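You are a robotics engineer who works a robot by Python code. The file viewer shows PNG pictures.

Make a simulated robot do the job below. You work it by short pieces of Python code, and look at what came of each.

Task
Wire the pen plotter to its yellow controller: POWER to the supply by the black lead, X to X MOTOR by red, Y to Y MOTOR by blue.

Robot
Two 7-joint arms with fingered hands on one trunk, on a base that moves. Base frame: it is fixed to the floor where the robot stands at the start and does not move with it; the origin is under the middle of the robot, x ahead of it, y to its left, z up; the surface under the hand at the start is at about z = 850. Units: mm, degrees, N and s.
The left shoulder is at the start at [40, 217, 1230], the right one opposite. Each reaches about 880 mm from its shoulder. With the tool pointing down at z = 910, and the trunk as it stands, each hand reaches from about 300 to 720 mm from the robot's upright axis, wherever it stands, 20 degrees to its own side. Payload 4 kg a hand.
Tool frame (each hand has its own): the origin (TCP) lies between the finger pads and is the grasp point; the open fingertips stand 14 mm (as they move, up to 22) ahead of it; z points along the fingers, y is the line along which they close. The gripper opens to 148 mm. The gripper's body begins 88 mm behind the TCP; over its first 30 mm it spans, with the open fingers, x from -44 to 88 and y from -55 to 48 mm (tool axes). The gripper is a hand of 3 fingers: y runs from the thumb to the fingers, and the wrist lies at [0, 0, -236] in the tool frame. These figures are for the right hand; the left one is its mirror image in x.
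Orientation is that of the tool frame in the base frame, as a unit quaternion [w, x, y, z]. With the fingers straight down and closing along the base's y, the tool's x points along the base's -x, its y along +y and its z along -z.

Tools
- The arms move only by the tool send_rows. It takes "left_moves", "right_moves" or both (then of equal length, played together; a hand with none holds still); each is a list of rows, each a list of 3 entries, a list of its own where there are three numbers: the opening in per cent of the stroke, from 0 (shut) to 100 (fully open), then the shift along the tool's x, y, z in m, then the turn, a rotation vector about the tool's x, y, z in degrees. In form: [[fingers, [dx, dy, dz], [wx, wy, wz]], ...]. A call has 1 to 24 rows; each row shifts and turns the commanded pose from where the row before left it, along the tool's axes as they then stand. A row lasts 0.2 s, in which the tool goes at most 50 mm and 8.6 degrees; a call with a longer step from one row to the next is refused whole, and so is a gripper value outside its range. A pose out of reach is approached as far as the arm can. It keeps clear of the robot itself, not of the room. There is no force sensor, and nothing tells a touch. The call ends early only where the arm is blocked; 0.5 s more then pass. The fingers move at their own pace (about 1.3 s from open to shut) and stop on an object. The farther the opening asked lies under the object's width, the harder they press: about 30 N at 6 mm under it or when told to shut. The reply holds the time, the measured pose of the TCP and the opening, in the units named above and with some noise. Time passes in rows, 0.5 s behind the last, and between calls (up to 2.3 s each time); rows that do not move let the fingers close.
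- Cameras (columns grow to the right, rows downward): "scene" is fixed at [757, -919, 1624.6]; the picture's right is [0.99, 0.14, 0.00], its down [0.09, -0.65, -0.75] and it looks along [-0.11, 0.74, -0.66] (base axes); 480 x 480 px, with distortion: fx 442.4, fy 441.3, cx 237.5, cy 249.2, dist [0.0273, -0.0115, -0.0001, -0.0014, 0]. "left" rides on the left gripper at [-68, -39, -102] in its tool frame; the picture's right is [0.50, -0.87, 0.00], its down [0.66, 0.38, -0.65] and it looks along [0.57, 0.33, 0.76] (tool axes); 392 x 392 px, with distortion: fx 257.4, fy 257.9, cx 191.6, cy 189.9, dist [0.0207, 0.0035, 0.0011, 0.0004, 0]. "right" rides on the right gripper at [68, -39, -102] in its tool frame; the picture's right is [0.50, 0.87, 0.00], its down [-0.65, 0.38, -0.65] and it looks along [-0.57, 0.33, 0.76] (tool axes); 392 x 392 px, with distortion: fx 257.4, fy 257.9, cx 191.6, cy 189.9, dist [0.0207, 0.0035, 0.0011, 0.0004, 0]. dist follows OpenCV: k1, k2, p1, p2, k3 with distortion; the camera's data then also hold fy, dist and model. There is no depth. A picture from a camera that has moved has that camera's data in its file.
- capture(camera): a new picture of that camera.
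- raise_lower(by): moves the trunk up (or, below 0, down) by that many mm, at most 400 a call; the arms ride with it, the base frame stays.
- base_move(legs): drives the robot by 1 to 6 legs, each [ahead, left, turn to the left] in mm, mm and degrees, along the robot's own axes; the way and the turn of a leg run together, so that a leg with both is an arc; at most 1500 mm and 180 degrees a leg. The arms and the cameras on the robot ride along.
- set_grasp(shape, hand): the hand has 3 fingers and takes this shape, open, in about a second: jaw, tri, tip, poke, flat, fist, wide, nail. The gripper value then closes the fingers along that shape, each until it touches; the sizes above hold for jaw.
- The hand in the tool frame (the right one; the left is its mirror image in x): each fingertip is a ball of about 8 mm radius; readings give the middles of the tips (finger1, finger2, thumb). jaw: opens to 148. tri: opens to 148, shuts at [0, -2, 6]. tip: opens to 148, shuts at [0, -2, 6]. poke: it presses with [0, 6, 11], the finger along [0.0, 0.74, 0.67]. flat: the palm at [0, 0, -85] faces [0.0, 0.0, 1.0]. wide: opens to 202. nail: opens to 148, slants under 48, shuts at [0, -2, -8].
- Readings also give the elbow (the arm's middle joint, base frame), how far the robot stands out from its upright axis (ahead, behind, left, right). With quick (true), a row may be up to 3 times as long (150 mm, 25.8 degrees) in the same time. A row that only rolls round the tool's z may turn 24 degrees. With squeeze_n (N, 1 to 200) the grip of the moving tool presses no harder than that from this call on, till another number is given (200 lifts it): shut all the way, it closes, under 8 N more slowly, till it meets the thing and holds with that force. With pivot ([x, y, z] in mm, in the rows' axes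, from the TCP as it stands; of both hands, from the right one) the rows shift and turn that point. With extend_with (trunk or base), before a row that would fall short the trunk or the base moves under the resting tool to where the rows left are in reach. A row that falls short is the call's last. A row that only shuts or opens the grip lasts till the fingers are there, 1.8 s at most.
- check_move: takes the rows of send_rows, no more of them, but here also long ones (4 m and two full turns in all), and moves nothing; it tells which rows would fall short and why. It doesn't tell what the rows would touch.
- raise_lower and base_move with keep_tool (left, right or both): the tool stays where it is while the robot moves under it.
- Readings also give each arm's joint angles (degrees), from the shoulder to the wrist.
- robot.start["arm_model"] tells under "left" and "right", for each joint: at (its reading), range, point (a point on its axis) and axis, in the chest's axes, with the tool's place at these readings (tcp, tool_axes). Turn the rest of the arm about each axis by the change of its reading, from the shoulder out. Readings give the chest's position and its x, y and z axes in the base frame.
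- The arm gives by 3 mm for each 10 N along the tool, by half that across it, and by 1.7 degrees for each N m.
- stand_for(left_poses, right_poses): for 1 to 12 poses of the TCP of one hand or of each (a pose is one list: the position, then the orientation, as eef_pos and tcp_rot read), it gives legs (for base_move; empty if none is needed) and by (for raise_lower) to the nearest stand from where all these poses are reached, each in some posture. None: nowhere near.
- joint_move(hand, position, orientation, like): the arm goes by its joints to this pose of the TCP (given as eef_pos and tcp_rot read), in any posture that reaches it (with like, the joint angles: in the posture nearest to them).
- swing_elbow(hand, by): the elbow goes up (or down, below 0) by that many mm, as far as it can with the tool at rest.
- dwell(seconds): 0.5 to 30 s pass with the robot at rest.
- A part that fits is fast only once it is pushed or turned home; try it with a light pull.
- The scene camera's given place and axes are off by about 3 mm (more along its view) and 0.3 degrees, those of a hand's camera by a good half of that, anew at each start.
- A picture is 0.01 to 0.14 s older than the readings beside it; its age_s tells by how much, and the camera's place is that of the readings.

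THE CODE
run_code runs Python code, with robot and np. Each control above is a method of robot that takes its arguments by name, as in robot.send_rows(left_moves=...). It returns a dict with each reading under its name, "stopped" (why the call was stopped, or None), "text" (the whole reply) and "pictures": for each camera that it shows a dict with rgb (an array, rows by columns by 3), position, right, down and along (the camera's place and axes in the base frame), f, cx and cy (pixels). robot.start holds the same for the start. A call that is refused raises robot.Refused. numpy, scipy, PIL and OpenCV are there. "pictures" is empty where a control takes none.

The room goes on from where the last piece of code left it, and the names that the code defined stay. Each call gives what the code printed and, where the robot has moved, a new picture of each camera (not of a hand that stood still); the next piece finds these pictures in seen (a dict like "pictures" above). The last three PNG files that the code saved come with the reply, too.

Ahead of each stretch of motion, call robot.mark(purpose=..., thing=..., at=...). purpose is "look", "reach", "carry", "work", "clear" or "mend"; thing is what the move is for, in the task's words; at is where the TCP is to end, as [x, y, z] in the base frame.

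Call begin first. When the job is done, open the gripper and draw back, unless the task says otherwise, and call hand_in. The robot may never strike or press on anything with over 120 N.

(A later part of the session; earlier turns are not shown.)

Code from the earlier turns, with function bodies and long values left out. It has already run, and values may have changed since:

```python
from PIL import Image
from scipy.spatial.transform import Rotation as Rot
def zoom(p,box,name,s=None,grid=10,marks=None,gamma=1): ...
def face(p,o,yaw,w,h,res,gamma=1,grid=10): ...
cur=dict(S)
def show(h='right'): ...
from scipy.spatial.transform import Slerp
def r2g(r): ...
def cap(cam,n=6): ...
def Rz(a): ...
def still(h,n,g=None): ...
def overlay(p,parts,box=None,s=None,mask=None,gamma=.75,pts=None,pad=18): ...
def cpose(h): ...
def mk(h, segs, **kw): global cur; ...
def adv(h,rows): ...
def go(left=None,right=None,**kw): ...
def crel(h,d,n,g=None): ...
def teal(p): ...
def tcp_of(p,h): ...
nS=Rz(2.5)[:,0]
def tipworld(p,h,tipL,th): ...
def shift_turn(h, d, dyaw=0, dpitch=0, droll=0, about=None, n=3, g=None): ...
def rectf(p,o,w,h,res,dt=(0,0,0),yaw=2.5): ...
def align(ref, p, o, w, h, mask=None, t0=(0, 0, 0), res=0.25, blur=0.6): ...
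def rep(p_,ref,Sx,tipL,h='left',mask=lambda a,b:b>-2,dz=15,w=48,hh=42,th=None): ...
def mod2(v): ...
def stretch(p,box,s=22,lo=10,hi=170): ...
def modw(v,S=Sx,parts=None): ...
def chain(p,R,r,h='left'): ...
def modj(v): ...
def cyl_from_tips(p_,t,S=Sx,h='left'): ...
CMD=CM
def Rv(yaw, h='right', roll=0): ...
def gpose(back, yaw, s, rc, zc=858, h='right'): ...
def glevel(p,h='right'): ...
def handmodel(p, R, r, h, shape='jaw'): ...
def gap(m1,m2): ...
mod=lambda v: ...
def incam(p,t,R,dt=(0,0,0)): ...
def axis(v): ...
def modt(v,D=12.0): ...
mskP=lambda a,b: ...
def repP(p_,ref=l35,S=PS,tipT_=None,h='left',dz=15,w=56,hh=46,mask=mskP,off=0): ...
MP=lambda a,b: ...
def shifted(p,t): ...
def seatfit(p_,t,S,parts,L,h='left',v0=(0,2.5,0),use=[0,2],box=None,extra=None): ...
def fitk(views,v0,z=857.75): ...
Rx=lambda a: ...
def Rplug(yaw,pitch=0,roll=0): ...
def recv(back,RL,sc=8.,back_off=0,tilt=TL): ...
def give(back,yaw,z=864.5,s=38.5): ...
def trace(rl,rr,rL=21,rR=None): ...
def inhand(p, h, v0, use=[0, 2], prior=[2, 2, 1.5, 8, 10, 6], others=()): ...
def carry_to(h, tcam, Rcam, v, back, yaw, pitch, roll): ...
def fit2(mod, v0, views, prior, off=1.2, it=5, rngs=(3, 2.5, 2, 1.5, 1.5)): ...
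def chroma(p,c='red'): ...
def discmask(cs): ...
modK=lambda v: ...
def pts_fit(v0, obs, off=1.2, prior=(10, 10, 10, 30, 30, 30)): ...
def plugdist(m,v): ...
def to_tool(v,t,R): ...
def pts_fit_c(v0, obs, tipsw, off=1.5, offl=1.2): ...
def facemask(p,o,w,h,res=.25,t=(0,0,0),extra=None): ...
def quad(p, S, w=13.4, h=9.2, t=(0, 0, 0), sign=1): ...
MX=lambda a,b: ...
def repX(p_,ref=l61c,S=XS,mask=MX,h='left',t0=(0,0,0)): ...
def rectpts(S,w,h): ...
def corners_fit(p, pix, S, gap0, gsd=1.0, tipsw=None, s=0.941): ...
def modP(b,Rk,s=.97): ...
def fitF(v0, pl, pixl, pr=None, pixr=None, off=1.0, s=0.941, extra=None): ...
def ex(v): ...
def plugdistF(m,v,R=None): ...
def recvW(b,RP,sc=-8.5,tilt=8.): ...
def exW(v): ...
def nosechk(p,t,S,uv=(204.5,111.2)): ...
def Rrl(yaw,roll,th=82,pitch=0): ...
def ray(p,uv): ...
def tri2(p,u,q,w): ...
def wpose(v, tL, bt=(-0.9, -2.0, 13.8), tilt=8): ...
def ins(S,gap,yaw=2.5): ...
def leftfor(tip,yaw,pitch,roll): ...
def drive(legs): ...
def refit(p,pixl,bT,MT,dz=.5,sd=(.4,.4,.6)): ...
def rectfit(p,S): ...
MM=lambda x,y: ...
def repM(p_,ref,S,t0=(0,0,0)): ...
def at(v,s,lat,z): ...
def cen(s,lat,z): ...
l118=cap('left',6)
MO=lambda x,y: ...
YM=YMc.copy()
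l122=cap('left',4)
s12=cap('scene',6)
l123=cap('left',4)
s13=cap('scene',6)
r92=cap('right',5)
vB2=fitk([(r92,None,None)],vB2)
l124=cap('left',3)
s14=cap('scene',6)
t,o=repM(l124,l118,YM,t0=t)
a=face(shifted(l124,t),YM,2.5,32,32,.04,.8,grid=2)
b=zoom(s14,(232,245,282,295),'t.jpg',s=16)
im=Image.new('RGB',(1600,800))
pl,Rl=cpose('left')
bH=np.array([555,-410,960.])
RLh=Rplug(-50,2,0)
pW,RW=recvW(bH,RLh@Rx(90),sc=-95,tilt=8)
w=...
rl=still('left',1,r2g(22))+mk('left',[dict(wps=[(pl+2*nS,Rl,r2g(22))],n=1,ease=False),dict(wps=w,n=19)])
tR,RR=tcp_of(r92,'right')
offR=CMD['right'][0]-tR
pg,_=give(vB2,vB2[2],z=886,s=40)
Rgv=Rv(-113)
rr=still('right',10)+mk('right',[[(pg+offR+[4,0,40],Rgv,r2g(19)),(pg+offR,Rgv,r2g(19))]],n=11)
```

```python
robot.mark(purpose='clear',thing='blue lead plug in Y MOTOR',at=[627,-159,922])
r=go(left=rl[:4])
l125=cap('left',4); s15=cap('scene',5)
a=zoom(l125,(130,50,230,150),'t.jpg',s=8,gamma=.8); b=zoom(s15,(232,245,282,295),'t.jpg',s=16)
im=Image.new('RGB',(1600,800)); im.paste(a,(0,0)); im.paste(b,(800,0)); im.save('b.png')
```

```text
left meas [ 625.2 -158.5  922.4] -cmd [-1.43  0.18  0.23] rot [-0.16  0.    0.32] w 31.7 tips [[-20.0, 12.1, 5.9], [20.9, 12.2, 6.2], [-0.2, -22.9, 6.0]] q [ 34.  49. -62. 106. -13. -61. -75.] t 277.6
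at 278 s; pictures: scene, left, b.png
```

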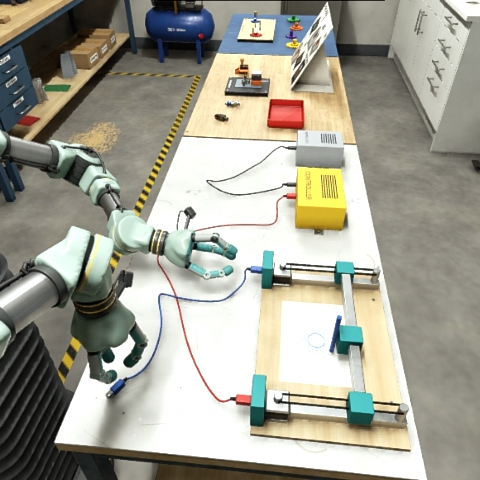

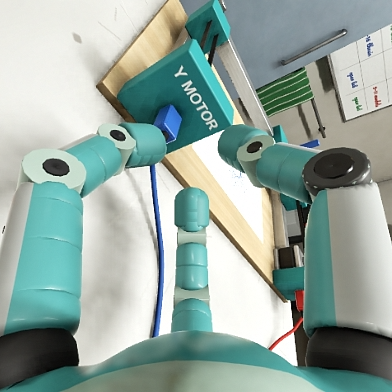

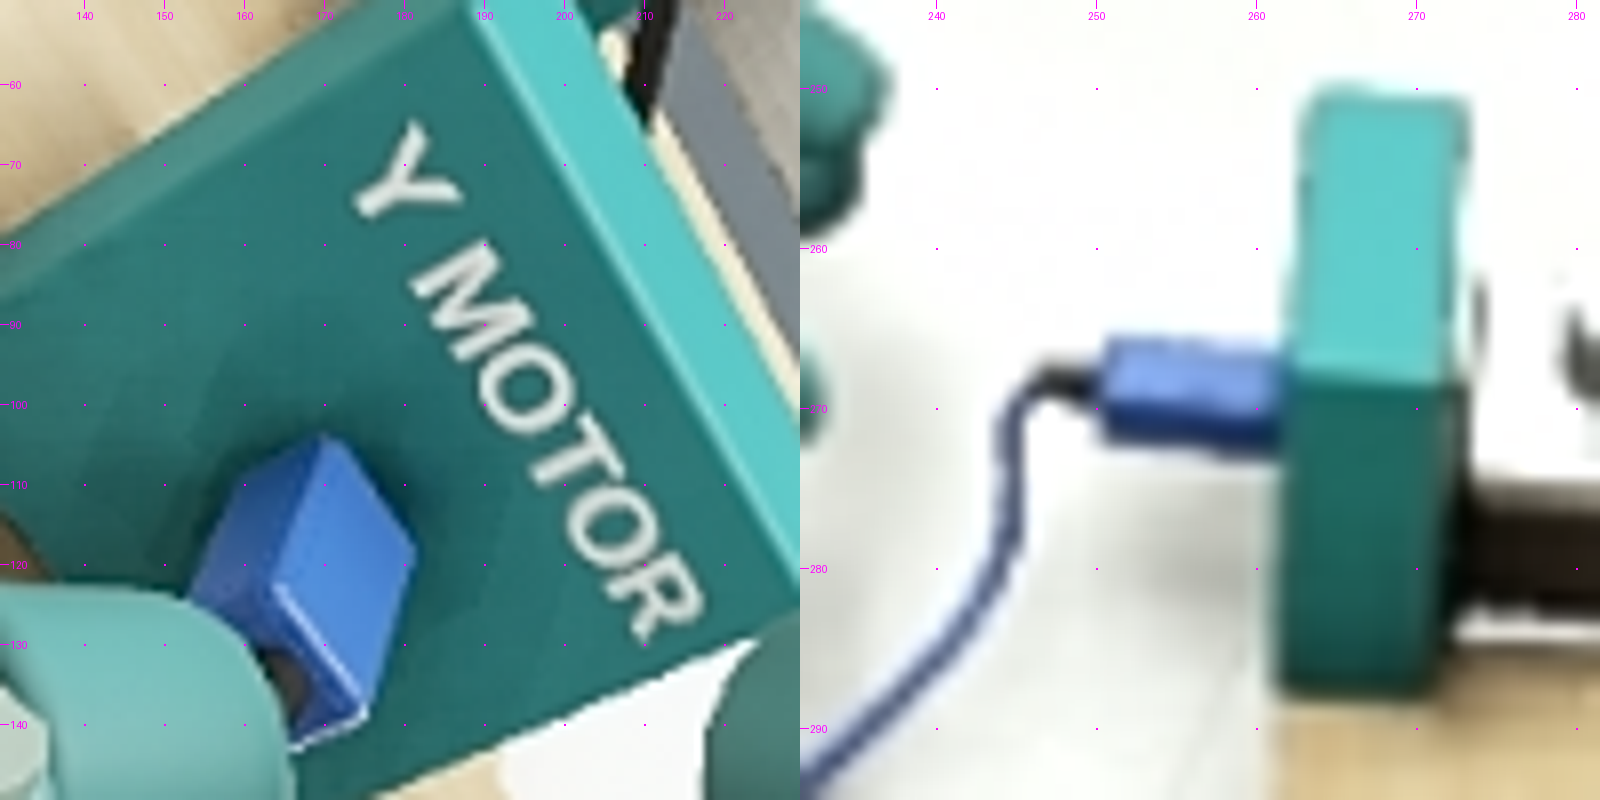

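```python
robot.mark(purpose='reach',thing='other blue lead plug (for Y)',at=[448,-504,866])
r=go(left=rl[4:],right=rr[4:])
r93=cap('right',6)
tR,RR=tcp_of(r93,'right'); print(tR,cur["right joints allow a turn about the tool's z of"])
vB2=fitk([(r93,teal(r93),None)],vB2)
overlay(r93,modK([vB2[0],vB2[1],857.75,vB2[2],0,0]),s=7,pad=28).save('a.png')
print(Rz(vB2[2]).T@(tR-[vB2[0],vB2[1],0]))
```

```text
left meas [ 491.4 -333.9  959.9] -cmd [ 1.88 -0.64  3.42] rot [-0.26  0.24  0.41] w 27.8 tips [[-19.1, 10.3, 6.5], [17.8, 10.1, 5.4], [0.6, -22.4, 5.8]] q [  47.   54.  -94.  118.  -64.  -44. -130.] t 282.3
right meas [ 448.1 -505.8  884.2] -cmd [-0.8  -0.77  0.04] rot [ 0.   -0.36  0.09] w 21.8 tips [[17.2, 10.6, 6.1], [-15.5, 9.8, 6.0], [-0.8, -18.6, 5.9]] q [  89.   21. -109.  104.  108.  -84.  161.] t 282.3
[ 448.18 -504.54  885.67] [10.0, -360.0]
plug [ 467.98 -468.79 -117.62] [0.06 0.1  0.15] (209, 0.47876433662564194)
[ 40.85  -0.97 885.67]
at 282 s; pictures: scene, right, left, a.png
```

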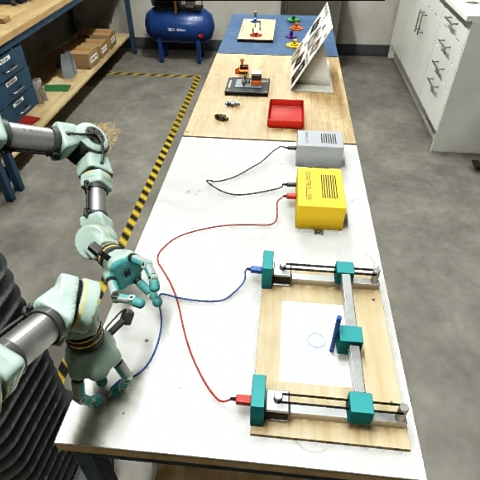

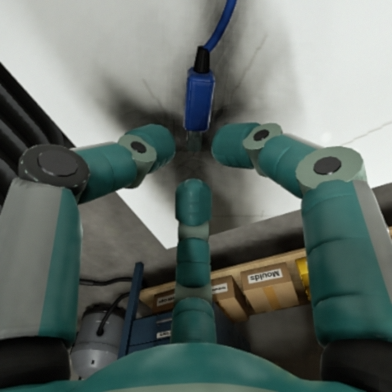

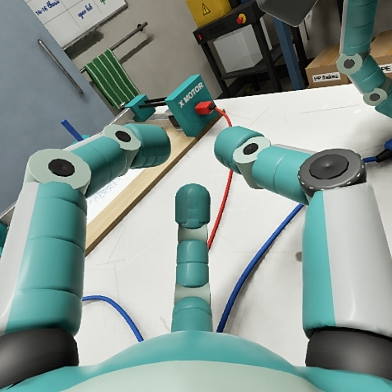

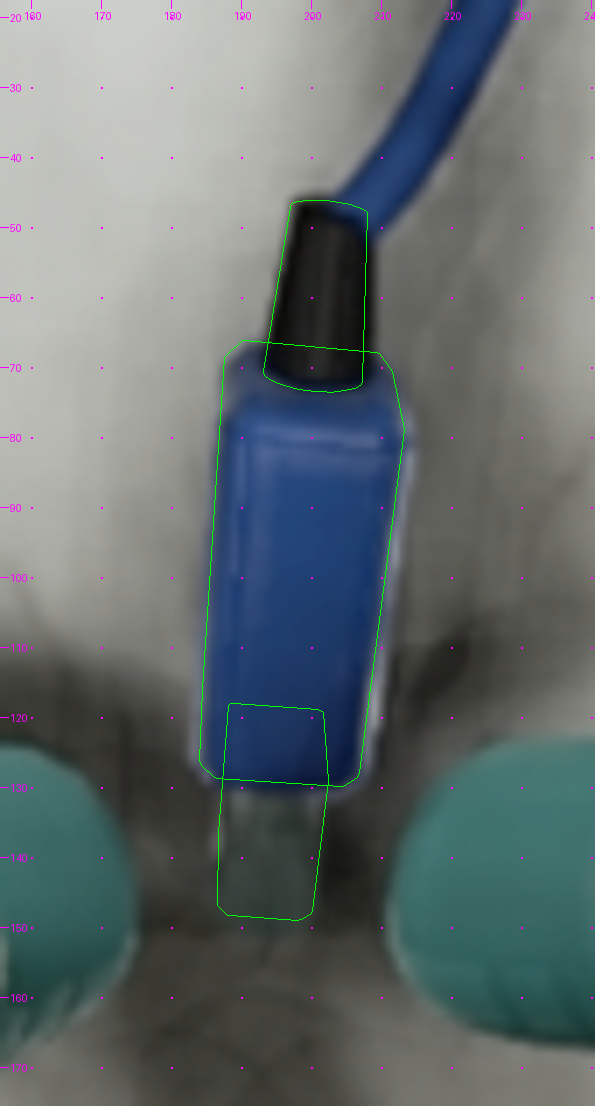

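```python
p,R=cpose('right'); d=Rz(vB2[2])@[-.7,1.0,0]; Rq=Rv(-116)
rr=mk('right',[[(p+d*.8+[0,0,-9],Rq,r2g(17.4)),(p+d+[0,0,-19.6],Rq,r2g(17.4))]],n=4)
rr=[[r2g(17.4)]+x[1:] for x in rr]+still('right',1,r2g(17.4))+still('right',1,r2g(15.8))+still('right',2,r2g(14.2))+still('right',1,r2g(12.2))
r=go(right=rr,squeeze_n=4.5)
r94=cap('right',3); tR,RR=tcp_of(r94,'right'); print(tR)
vB2=fitk([(r94,teal(r94),None)],vB2+[1,2,1])
overlay(r94,modK([vB2[0],vB2[1],857.75,vB2[2],0,0]),box=(140,30,250,200),s=6).save('a.png')
print(Rz(vB2[2]).T@(tR-[vB2[0],vB2[1],0])); print((tR+np.array(cur['right_fingertips'])@RR.T-[vB2[0],vB2[1],0])@Rz(vB2[2]))
```

```text
right meas [ 449.2 -503.4  864.2] -cmd [-0.91  1.47 -0.36] rot [-0.19 -0.18  0.33] w 14.3 tips [[10.0, 5.9, 4.1], [-8.6, 6.7, 3.8], [0.2, -12.5, 4.8]] q [  87.   20. -110.  103.  105.  -83.  163.] t 284.9
[ 449.19 -504.3   865.42]
plug [ 468.47 -466.84 -117.65] [0.06 0.09 0.2 ] (187, 0.5811197076505037)
[ 42.14   0.31 865.42]
[[ 36.07  10.22 861.34]
 [ 52.88   2.21 861.62]
 [ 36.11 -10.63 860.59]]
at 285 s; pictures: scene, right, a.png
```

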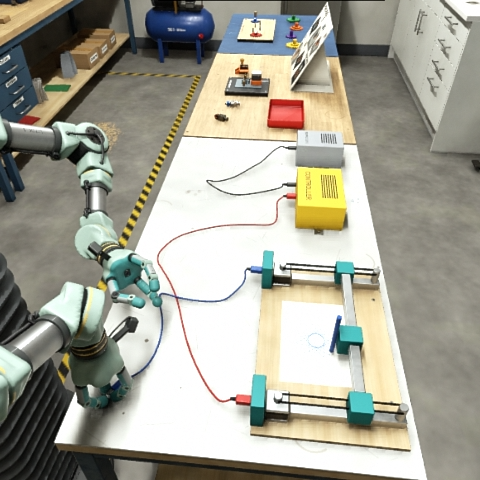

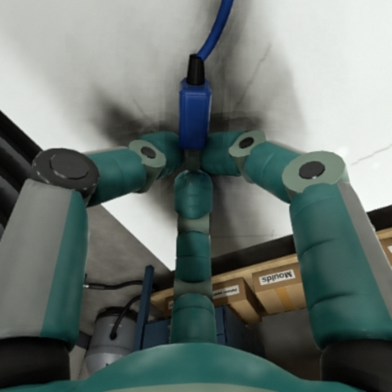

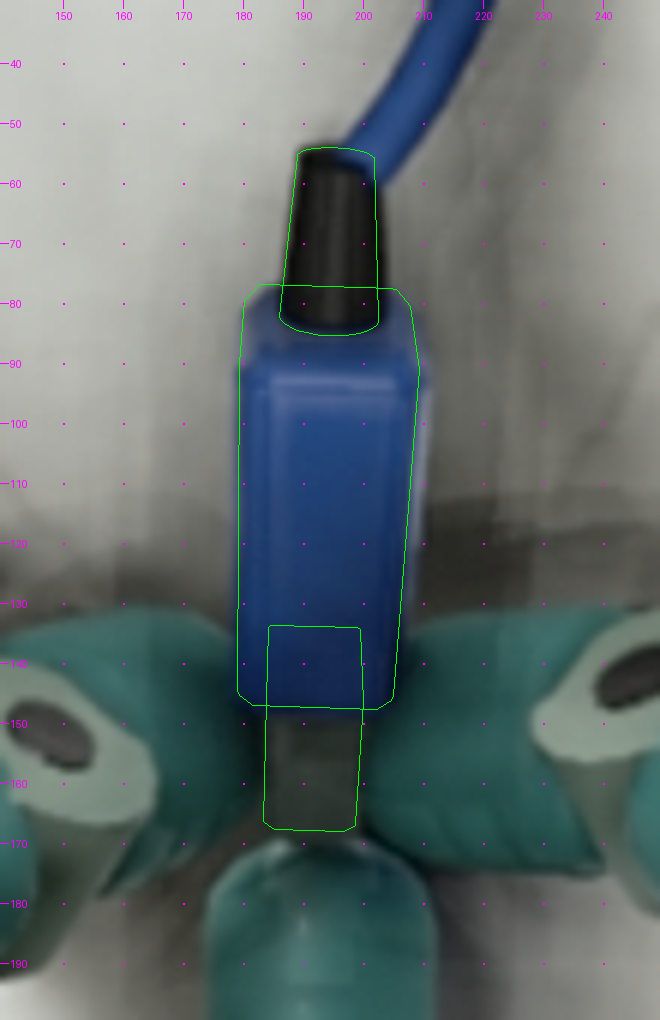

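```python
robot.mark(purpose='carry',thing='other blue lead plug to the left hand',at=[582,-442,964])
rows=[]
for dz in (1.5,2.5,3.5,5,6.5): rows+=crel('right',[0,0,dz],1)
keep=CMD['right']; CMD['right']=adv('right',rows); p,R=cpose('right')
pH=np.array([582,-442,965.]); RH_=Rplug(-50,-18,0)@Rv(0); S2=Slerp([0,1],Rot.from_matrix([R,RH_]))
rows+=mk('right',[[(p+[6,0,22],S2(.08).as_matrix(),None),(p+(pH-p)*[.5,.2,.72],S2(.55).as_matrix(),None),(pH,RH_,None)]],n=16,v=15)
CMD['right']=keep
print([round(np.linalg.norm(x[1])*1000) for x in rows],[round(np.linalg.norm(x[2])) for x in rows]); print(robot.check_move(right_moves=rows)['text']); trace(still('left',len(rows)),rows)
```

```text
[2, 3, 4, 5, 7, 7, 12, 10, 11, 13, 13, 13, 12, 11, 11, 12, 12, 12, 13, 13, 7] [0, 0, 0, 0, 0, 1, 3, 4, 5, 5, 5, 5, 5, 5, 4, 4, 4, 4, 4, 4, 2]
every row is in reach
right fingertips at the last pose, as now bent (base frame): [[584.0, -429.0, 964.0], [586.0, -447.0, 959.0], [567.0, -442.0, 963.0]]
[ 490. -333.  956.] [ 450. -505.  866.] [(('th0', 'cam'), np.float64(51.1))] low 886.0 851.0
[ 490. -333.  956.] [ 450. -505.  869.] [(('th0', 'cam'), np.float64(51.8))] low 886.0 854.0
[ 490. -333.  956.] [ 450. -505.  872.] [(('th0', 'cam'), np.float64(52.8))] low 886.0 857.0
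[ 490. -333.  956.] [ 450. -505.  877.] [(('th0', 'cam'), np.float64(54.6))] low 886.0 862.0
[ 490. -333.  956.] [ 450. -505.  884.] [(('th0', 'cam'), np.float64(57.2))] low 886.0 869.0
[ 490. -333.  956.] [ 451. -505.  890.] [(('th0', 'cam'), np.float64(60.4))] low 886.0 875.0
[ 490. -333.  956.] [ 454. -505.  902.] [(('th0', 'cam'), np.float64(67.4))] low 886.0 887.0
[ 490. -333.  956.] [ 459. -505.  911.] [(('th0', 'cam'), np.float64(73.9))] low 886.0 895.0
[ 490. -333.  956.] [ 468. -504.  918.] [(('th0', 'cam'), np.float64(80.4))] low 886.0 902.0
[ 490. -333.  956.] [ 478. -502.  925.] [(('th0', 'cam'), np.float64(86.8))] low 886.0 909.0
[ 490. -333.  956.] [ 490. -499.  931.] [(('th0', 'cam'), np.float64(93.3))] low 886.0 915.0
[ 490. -333.  956.] [ 502. -496.  936.] [(('th0', 'cam'), np.float64(99.8))] low 886.0 920.0
[ 490. -333.  956.] [ 513. -493.  941.] [(('f10', 'cam'), np.float64(105.5))] low 886.0 924.0
[ 490. -333.  956.] [ 522. -490.  945.] [(('f10', 'cam'), np.float64(109.6))] low 886.0 928.0
[ 490. -333.  956.] [ 532. -485.  949.] [(('f10', 'cam'), np.float64(113.0))] low 886.0 932.0
[ 490. -333.  956.] [ 541. -479.  953.] [(('th0', 'th0'), np.float64(112.9))] low 886.0 935.0
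[ 490. -333.  956.] [ 551. -472.  956.] [(('th0', 'th1'), np.float64(111.6))] low 886.0 939.0
[ 490. -333.  956.] [ 560. -465.  959.] [(('th0', 'th1'), np.float64(110.3))] low 886.0 942.0
[ 490. -333.  956.] [ 569. -456.  962.] [(('th0', 'th0'), np.float64(109.2))] low 886.0 944.0
[ 490. -333.  956.] [ 578. -447.  964.] [(('th0', 'th0'), np.float64(108.6))] low 886.0 946.0
[ 490. -333.  956.] [ 582. -442.  965.] [(('th0', 'th0'), np.float64(108.6))] low 886.0 947.0
at 285 s; pictures: scene
```

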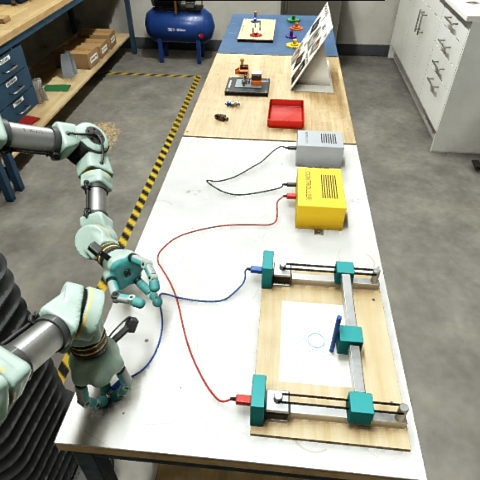

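```python
r=go(right=rows,squeeze_n=4.5)
r95=cap('right',3); l126=cap('left',3)
tR,RR=tcp_of(r95,'right')
a=zoom(r95,(130,0,260,190),'t.jpg',s=5,gamma=.8); b=zoom(l126,(170,60,290,250),'t.jpg',s=6,gamma=.7)
im=Image.new('RGB',(1370,1140)); im.paste(a,(0,0)); im.paste(b,(650,0)); im.save('a.png')
```

```text
right meas [ 582.4 -440.9  966. ] -cmd [0.4 1.1 1. ] rot [-0.33 -0.34 -0.08] w 9.9 tips [[9.6, 5.9, 5.9], [-6.9, 4.4, 4.0], [0.3, -12.0, 4.4]] q [  85.    6.  -86.   51.  135. -107.   68.] t 289.6
at 290 s; pictures: scene, right, left, a.png
```

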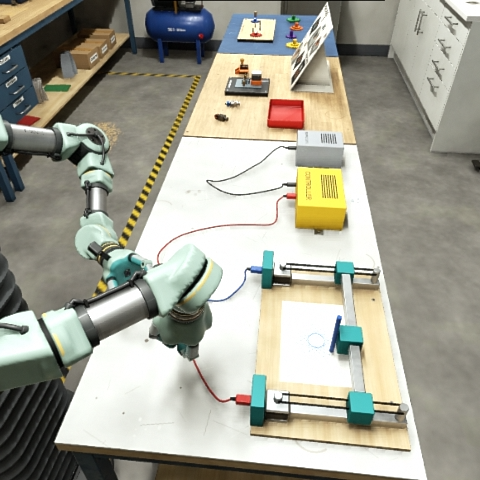

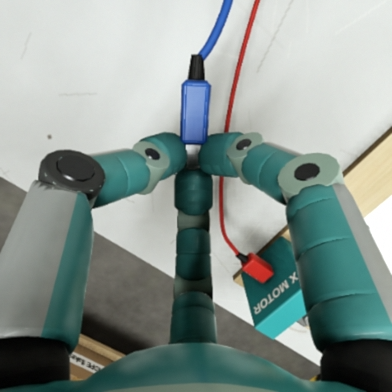

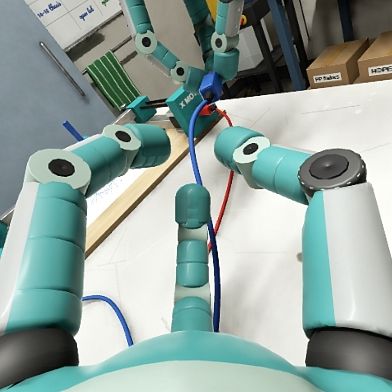

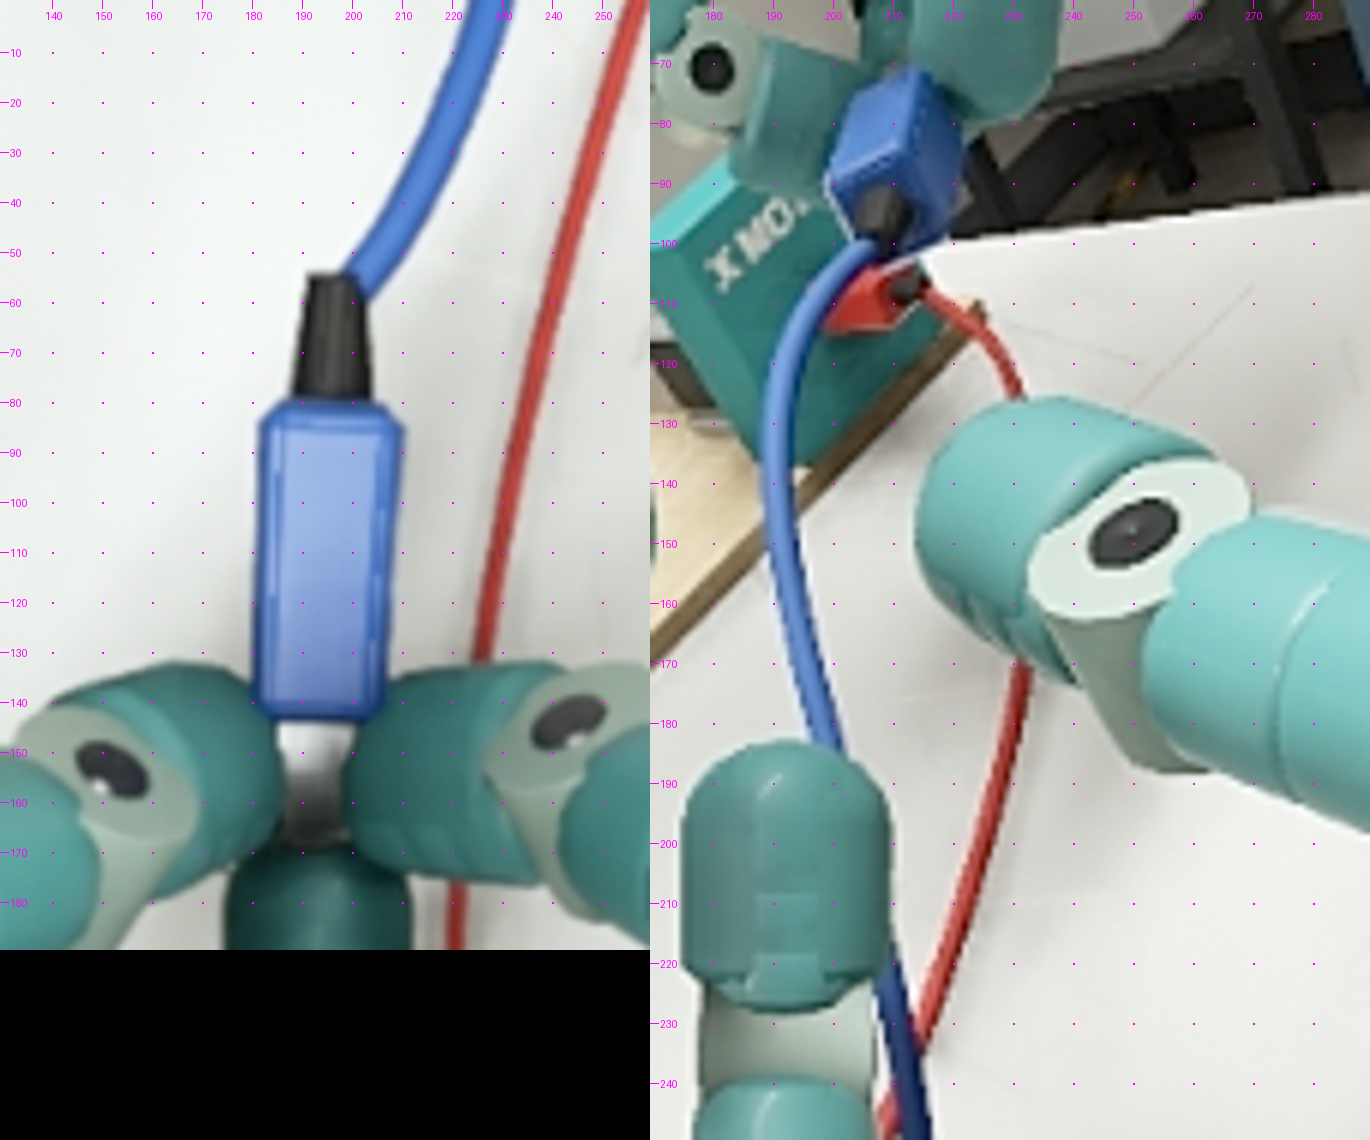

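```python
tL,RLc=tcp_of(l126,'left')
pixl={'fTL':(214.8,70.8),'fBL':(203.2,76.2),'fTR':(222,80.3),'bBL':(199.2,89.8),'bTR':(220,98.7),'rel':(207.3,100)}
pixr={'bTL':(181.6,79.5),'bBL':(210.2,80.1),'fTL':(180.2,143.9),'fBL':(206.8,143.9),'rel':(196.1,54.1)}
v,tr=fitF([555,-410,958,-50,4,90],l126,pixl,r95,pixr,off=.8,s=1.0)
print('right tips',(tR+tr+np.array(cur['right_fingertips'])@RR.T-v[:3])@Rplug(*v[3:]))
Fy=Rz(v[3]); print('left tips',(tL+np.array(cur['left_fingertips'])@RLc.T-v[:3])@Fy)
cl=np.array([(206,101),(198,106),(192,116),(190,130),(191,150),(195,170),(199,184),(210,225),(214,250)],float)
cl=np.vstack([np.linspace(a,b,20) for a,b in zip(cl,cl[1:])]); CP=[]
for u in [(201,56),(208,46),(216,32),(222,18),(228,2)]:
    res=[tri2(l126,w_,shifted(r95,tr),u) for w_ in cl]; i=np.argmin([np.linalg.norm(d) for X,d in res]); CP.append(res[i][0]); print(u,cl[i].round(),((res[i][0]-v[:3])@Fy).round(1))
```

```text
plug [ 555.28 -408.07  959.36  -52.66    2.75   84.32   -0.88   -1.39   -1.17] sd [0.7  0.53 0.42 0.66 0.99 1.63] res [-1.5 -3.7 -1.  -0.6  1.5  4.3 -1.6  0.4  0.7 -0.7  0.4  0.6  1.2  0.4
 -1.   1.1  0.8 -1.7 -1.4 -1.1 -0.8  1.  -1.1 -1.7 -1.5]
right tips [[ 35.95   0.61 -10.3 ]
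 [ 49.72  -3.23  -1.7 ]
 [ 36.51   0.18   9.92]]
left tips [[-94.17   6.64  19.01]
 [-93.73   6.25 -17.91]
 [-87.99 -25.61  -0.48]]
(201, 56) [205. 102.] [-9.8  2.5 -0.3]
(208, 46) [200. 105.] [-13.6   5.4   0.6]
(216, 32) [196. 110.] [-18.8   8.2   0.4]
(222, 18) [193. 115.] [-23.9  10.3  -0.4]
(228, 2) [191. 125.] [-30.2  12.7  -4.1]
at 290 s; pictures: none, as the robot has not moved
```

```python
vv=np.r_[v[:3],-52.5,4,87]; pG,RG=wpose(vv,tL,bt=(0.3,-1.0,14.0)); F=Rz(-52.5)
robot.mark(purpose='reach',thing='other blue lead plug (hand over)',at=[float(x) for x in pG])
rl=mk('left',[[(pG+F@[-50,-17,-1],RG,r2g(21)),(pG+F@[-10,-14,-1],RG,r2g(20)),(pG+F@[-1.5,-6,0],RG,r2g(18.5)),(pG,RG,r2g(17.2))]],n=10)
trace(rl,still('right',10))
r=go(left=rl,squeeze_n=6)
r96=cap('right',2); l127=cap('left',2)
a=zoom(r96,(140,20,250,170),'t.jpg',s=7,gamma=.8); b=zoom(l127,(160,100,240,195),'t.jpg',s=11,gamma=.7)
im=Image.new('RGB',(1650,1050)); im.paste(a,(0,0)); im.paste(b,(770,0)); im.save('a.png'); show('right')
```

```text
[ 490. -339.  956.] [ 582. -442.  965.] [(('th0', 'th0'), np.float64(104.2))] low 885.0 947.0
[ 492. -349.  956.] [ 582. -442.  965.] [(('th0', 'th0'), np.float64(95.4))] low 883.0 947.0
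[ 496. -359.  955.] [ 582. -442.  965.] [(('th0', 'th0'), np.float64(86.6))] low 881.0 947.0
[ 499. -369.  955.] [ 582. -442.  965.] [(('th0', 'th0'), np.float64(78.0))] low 879.0 947.0
[ 505. -378.  955.] [ 582. -442.  965.] [(('th0', 'th0'), np.float64(68.2))] low 879.0 947.0
[ 511. -387.  955.] [ 582. -442.  965.] [(('th0', 'th0'), np.float64(57.5))] low 879.0 947.0
[ 519. -395.  955.] [ 582. -442.  965.] [(('th0', 'th0'), np.float64(47.0))] low 879.0 947.0
[ 528. -399.  955.] [ 582. -442.  965.] [(('th0', 'th0'), np.float64(37.9))] low 879.0 947.0
[ 539. -400.  956.] [ 582. -442.  965.] [(('th0', 'th0'), np.float64(28.5))] low 880.0 947.0
[ 543. -398.  956.] [ 582. -442.  965.] [(('th0', 'th0'), np.float64(26.5))] low 880.0 947.0
left meas [ 543.7 -398.7  958.7] -cmd [ 0.37 -1.    2.59] rot [-0.2   0.01  0.44] w 18.7 tips [[-15.1, 7.8, 5.1], [14.3, 8.2, 6.0], [0.0, -17.0, 6.6]] q [  51.   43.  -93.  107.  -63.  -40. -127.] t 292.2
right [ 582.6 -441.2  965.5] q [84.8, 6.3, -85.6, 50.9, 135.2, -106.9, 67.3] w 9.9 tips [[9.6, 5.9, 5.9], [-6.9, 4.4, 4.0], [0.3, -12.0, 4.4]] elbow [402.7, -667.3, 1199.5] base [-4.3, -438.0, -0.6] t 292.2
at 292 s; pictures: scene, left, a.png
```

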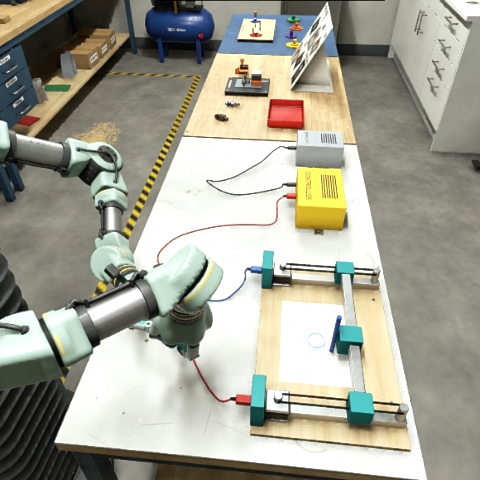

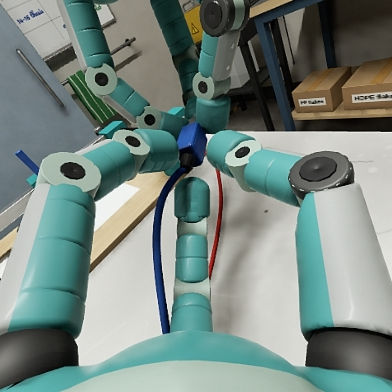

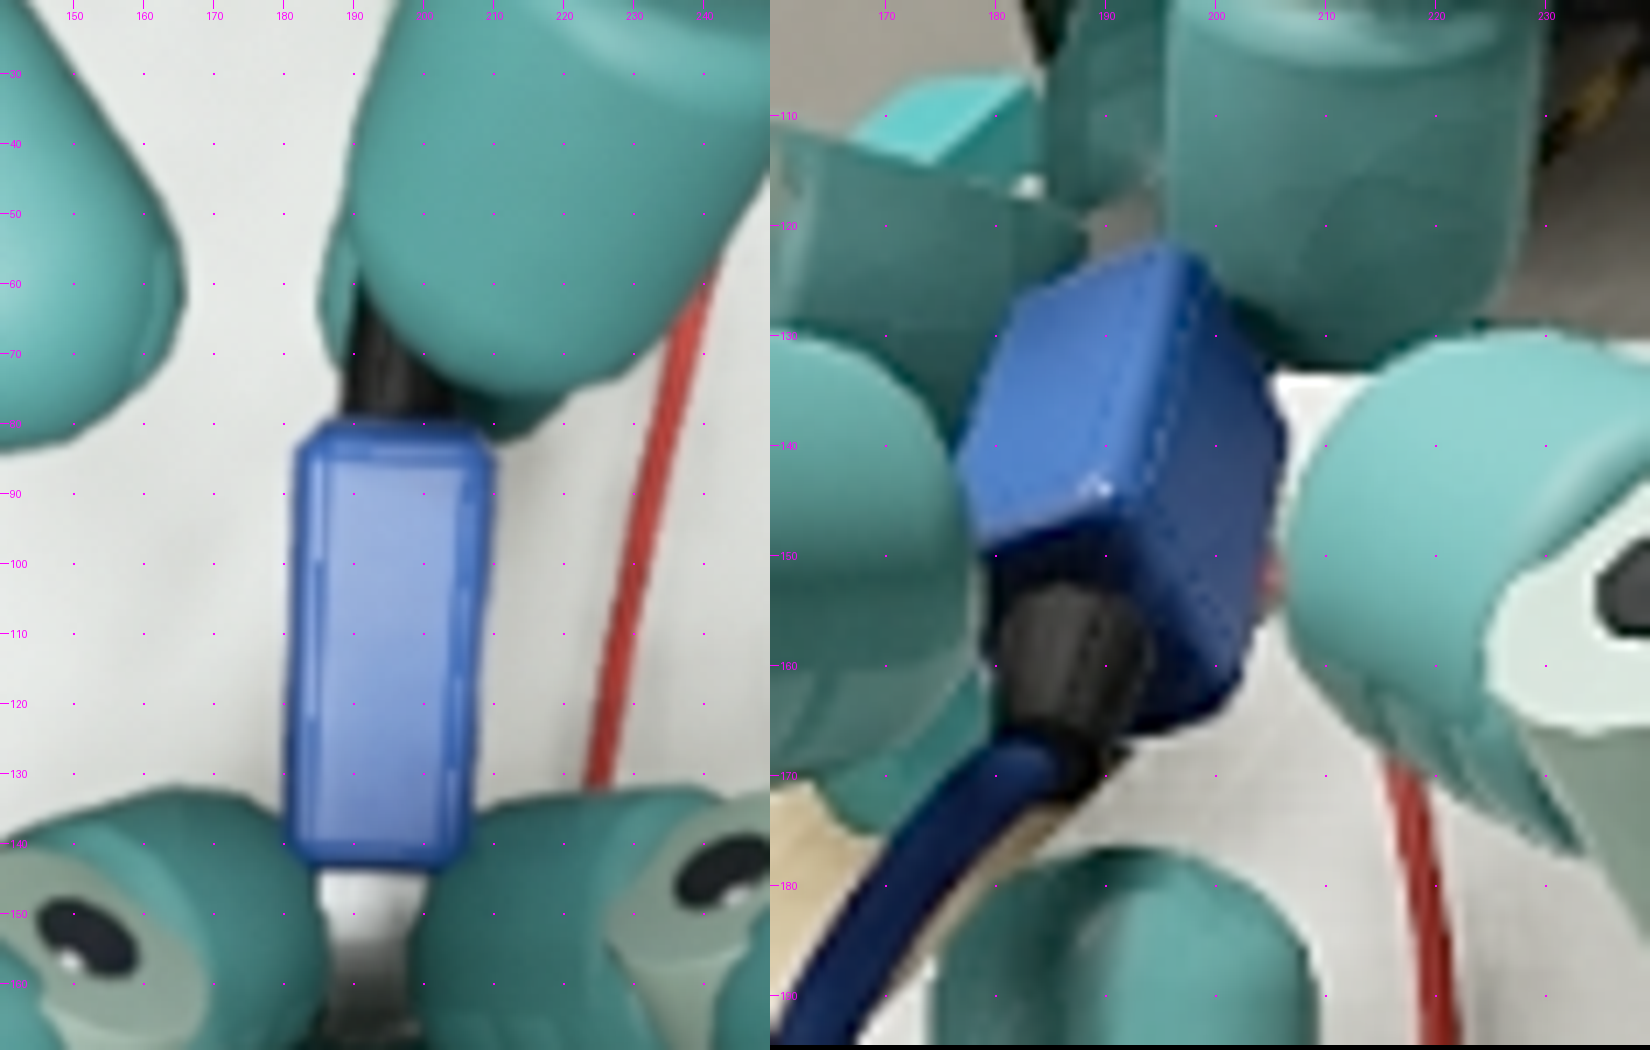

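```python
tL,RLc=tcp_of(l127,'left'); tR,RR=tcp_of(r96,'right')
pixl={'fTL':(197.5,121.6),'fBL':(181.5,126.5),'fTR':(206.5,138.4),'bTL':(191.3,145.7),'bTR':(202.3,163.5),'rel':(186,169)}
pixr={'bTL':(182.1,79.2),'bBL':(210,79.8),'fTL':(180.1,143.5),'fBL':(206.4,143.8)}
v,tr=fitF(v,l127,pixl,r96,pixr,off=.8,s=1.0)
print('left tips',(tL+np.array(cur['left_fingertips'])@RLc.T-v[:3])@Rplug(*v[3:]))
print(RLc.T@(v[:3]-tL), RLc.T@Rplug(*v[3:])[:,0], CMD['left'][0]-tL)
```

```text
plug [ 556.22 -407.1   960.06  -52.25    2.78   90.27    0.53   -0.55   -0.82] sd [0.74 0.45 0.49 0.59 0.81 1.34] res [-0.7 -2.5 -1.3 -0.3  0.9  1.6  0.  -1.9  1.1  2.5 -0.5  1.   0.7  0.9
 -0.8  1.4  1.  -1.5 -0.9 -0.8  0.7 -0.7 -1. ]
left tips [[-11.08  13.97  -5.29]
 [ -9.53 -15.38  -4.05]
 [ -5.87   0.48  19.94]]
[-0.58  1.95 15.13] [ 0.02 -0.14  0.99] [-0.74  0.27 -2.52]
at 292 s; pictures: none, as the robot has not moved
```

```python
pl,Rl=cpose('left')
rl=crel('left',Rl@[-.7,2.6,2.0],1,g=r2g(15.6))+still('left',1,r2g(15.6))+still('left',1,0)
r=go(left=rl,squeeze_n=6)
r97=cap('right',2); l128=cap('left',2)
a=zoom(r97,(140,20,250,170),'t.jpg',s=7,gamma=.8); b=zoom(l128,(160,100,240,195),'t.jpg',s=11,gamma=.7)
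im=Image.new('RGB',(1650,1050)); im.paste(a,(0,0)); im.paste(b,(770,0)); im.save('a.png'); show('right')
```

```text
left meas [ 546.5 -399.1  958.4] -cmd [-0.08 -1.9   1.63] rot [-0.17  0.08  0.26] w 0.2 tips [[-9.4, 5.5, 7.1], [8.5, 5.6, 7.0], [-0.6, -8.2, 5.8]] q [  52.   43.  -93.  107.  -63.  -40. -126.] t 294.0
right [ 582.8 -441.7  965.6] q [84.8, 6.3, -85.6, 50.9, 135.2, -107.0, 67.3] w 10.0 tips [[9.6, 5.9, 5.9], [-6.9, 4.4, 4.0], [0.3, -12.0, 4.4]] elbow [402.7, -667.3, 1199.5] base [-4.3, -438.0, -0.6] t 294.0
at 294 s; pictures: scene, left, a.png
```

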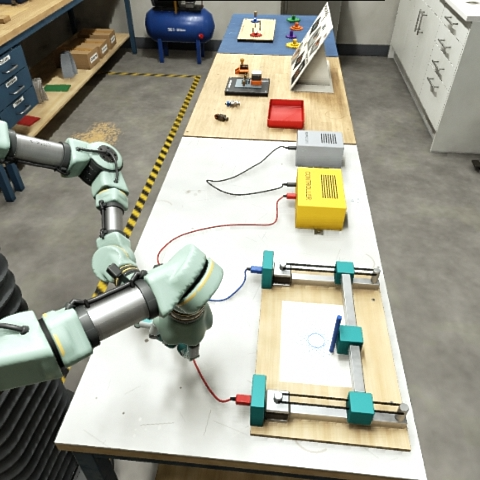

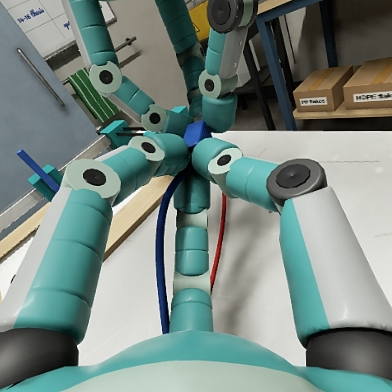

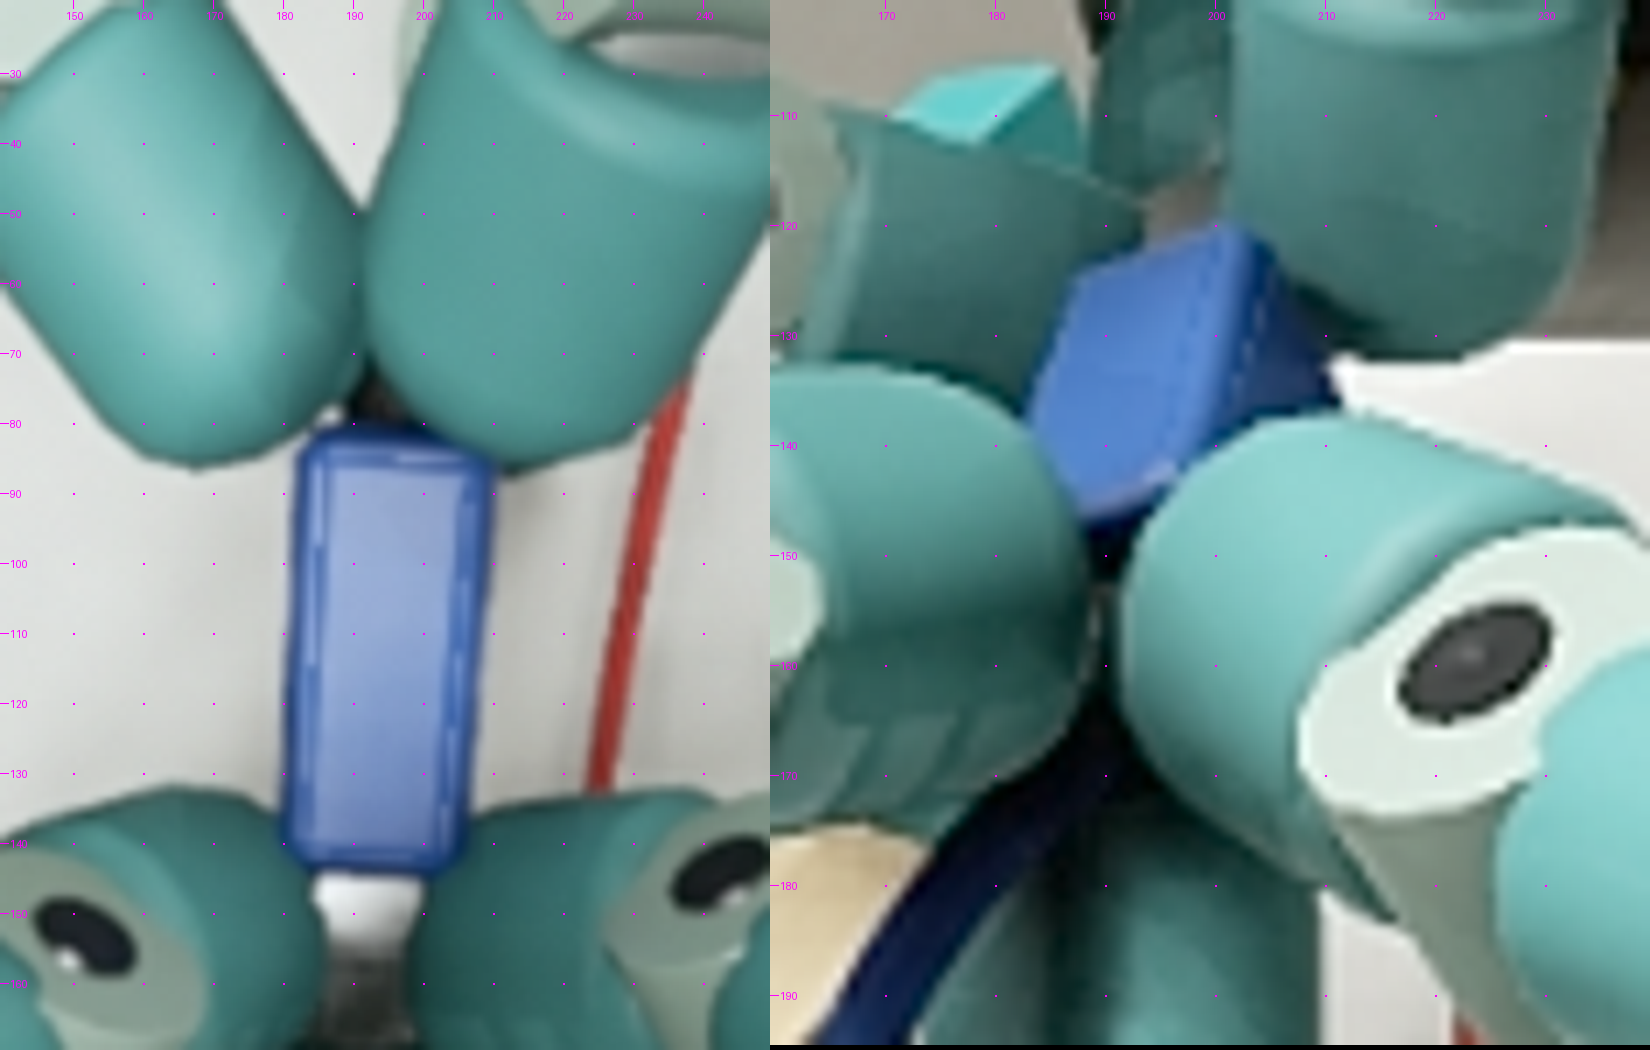

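```python
robot.mark(purpose='clear',thing='other blue lead plug (right lets go)',at=[594,-456,997])
r=go(right=still('right',1,r2g(19)))
l129=cap('left',3); r98=cap('right',3)
a=zoom(r98,(140,20,250,190),'t.jpg',s=6,gamma=.8); b=zoom(l129,(160,100,240,190),'t.jpg',s=11,gamma=.7)
im=Image.new('RGB',(1540,1020)); im.paste(a,(0,0)); im.paste(b,(660,0)); im.save('a.png'); show('left')
```

```text
right meas [ 580.7 -442.6  966.8] -cmd [-1.3 -0.6  1.8] rot [ 0.05 -0.36  0.38] w 23.3 tips [[16.5, 9.3, 5.9], [-16.3, 8.8, 4.8], [0.1, -18.8, 5.3]] q [  85.    7.  -86.   52.  135. -107.   68.] t 296.2
left [ 548.2 -399.3  958.6] q [51.7, 42.7, -92.8, 106.7, -63.0, -39.9, -126.2] w 0.0 tips [[-9.4, 5.5, 7.1], [9.4, 4.0, 7.3], [-0.6, -8.2, 5.8]] elbow [269.8, -0.6, 1050.2] base [-4.3, -438.0, -0.6] t 296.2
at 296 s; pictures: scene, right, a.png
```

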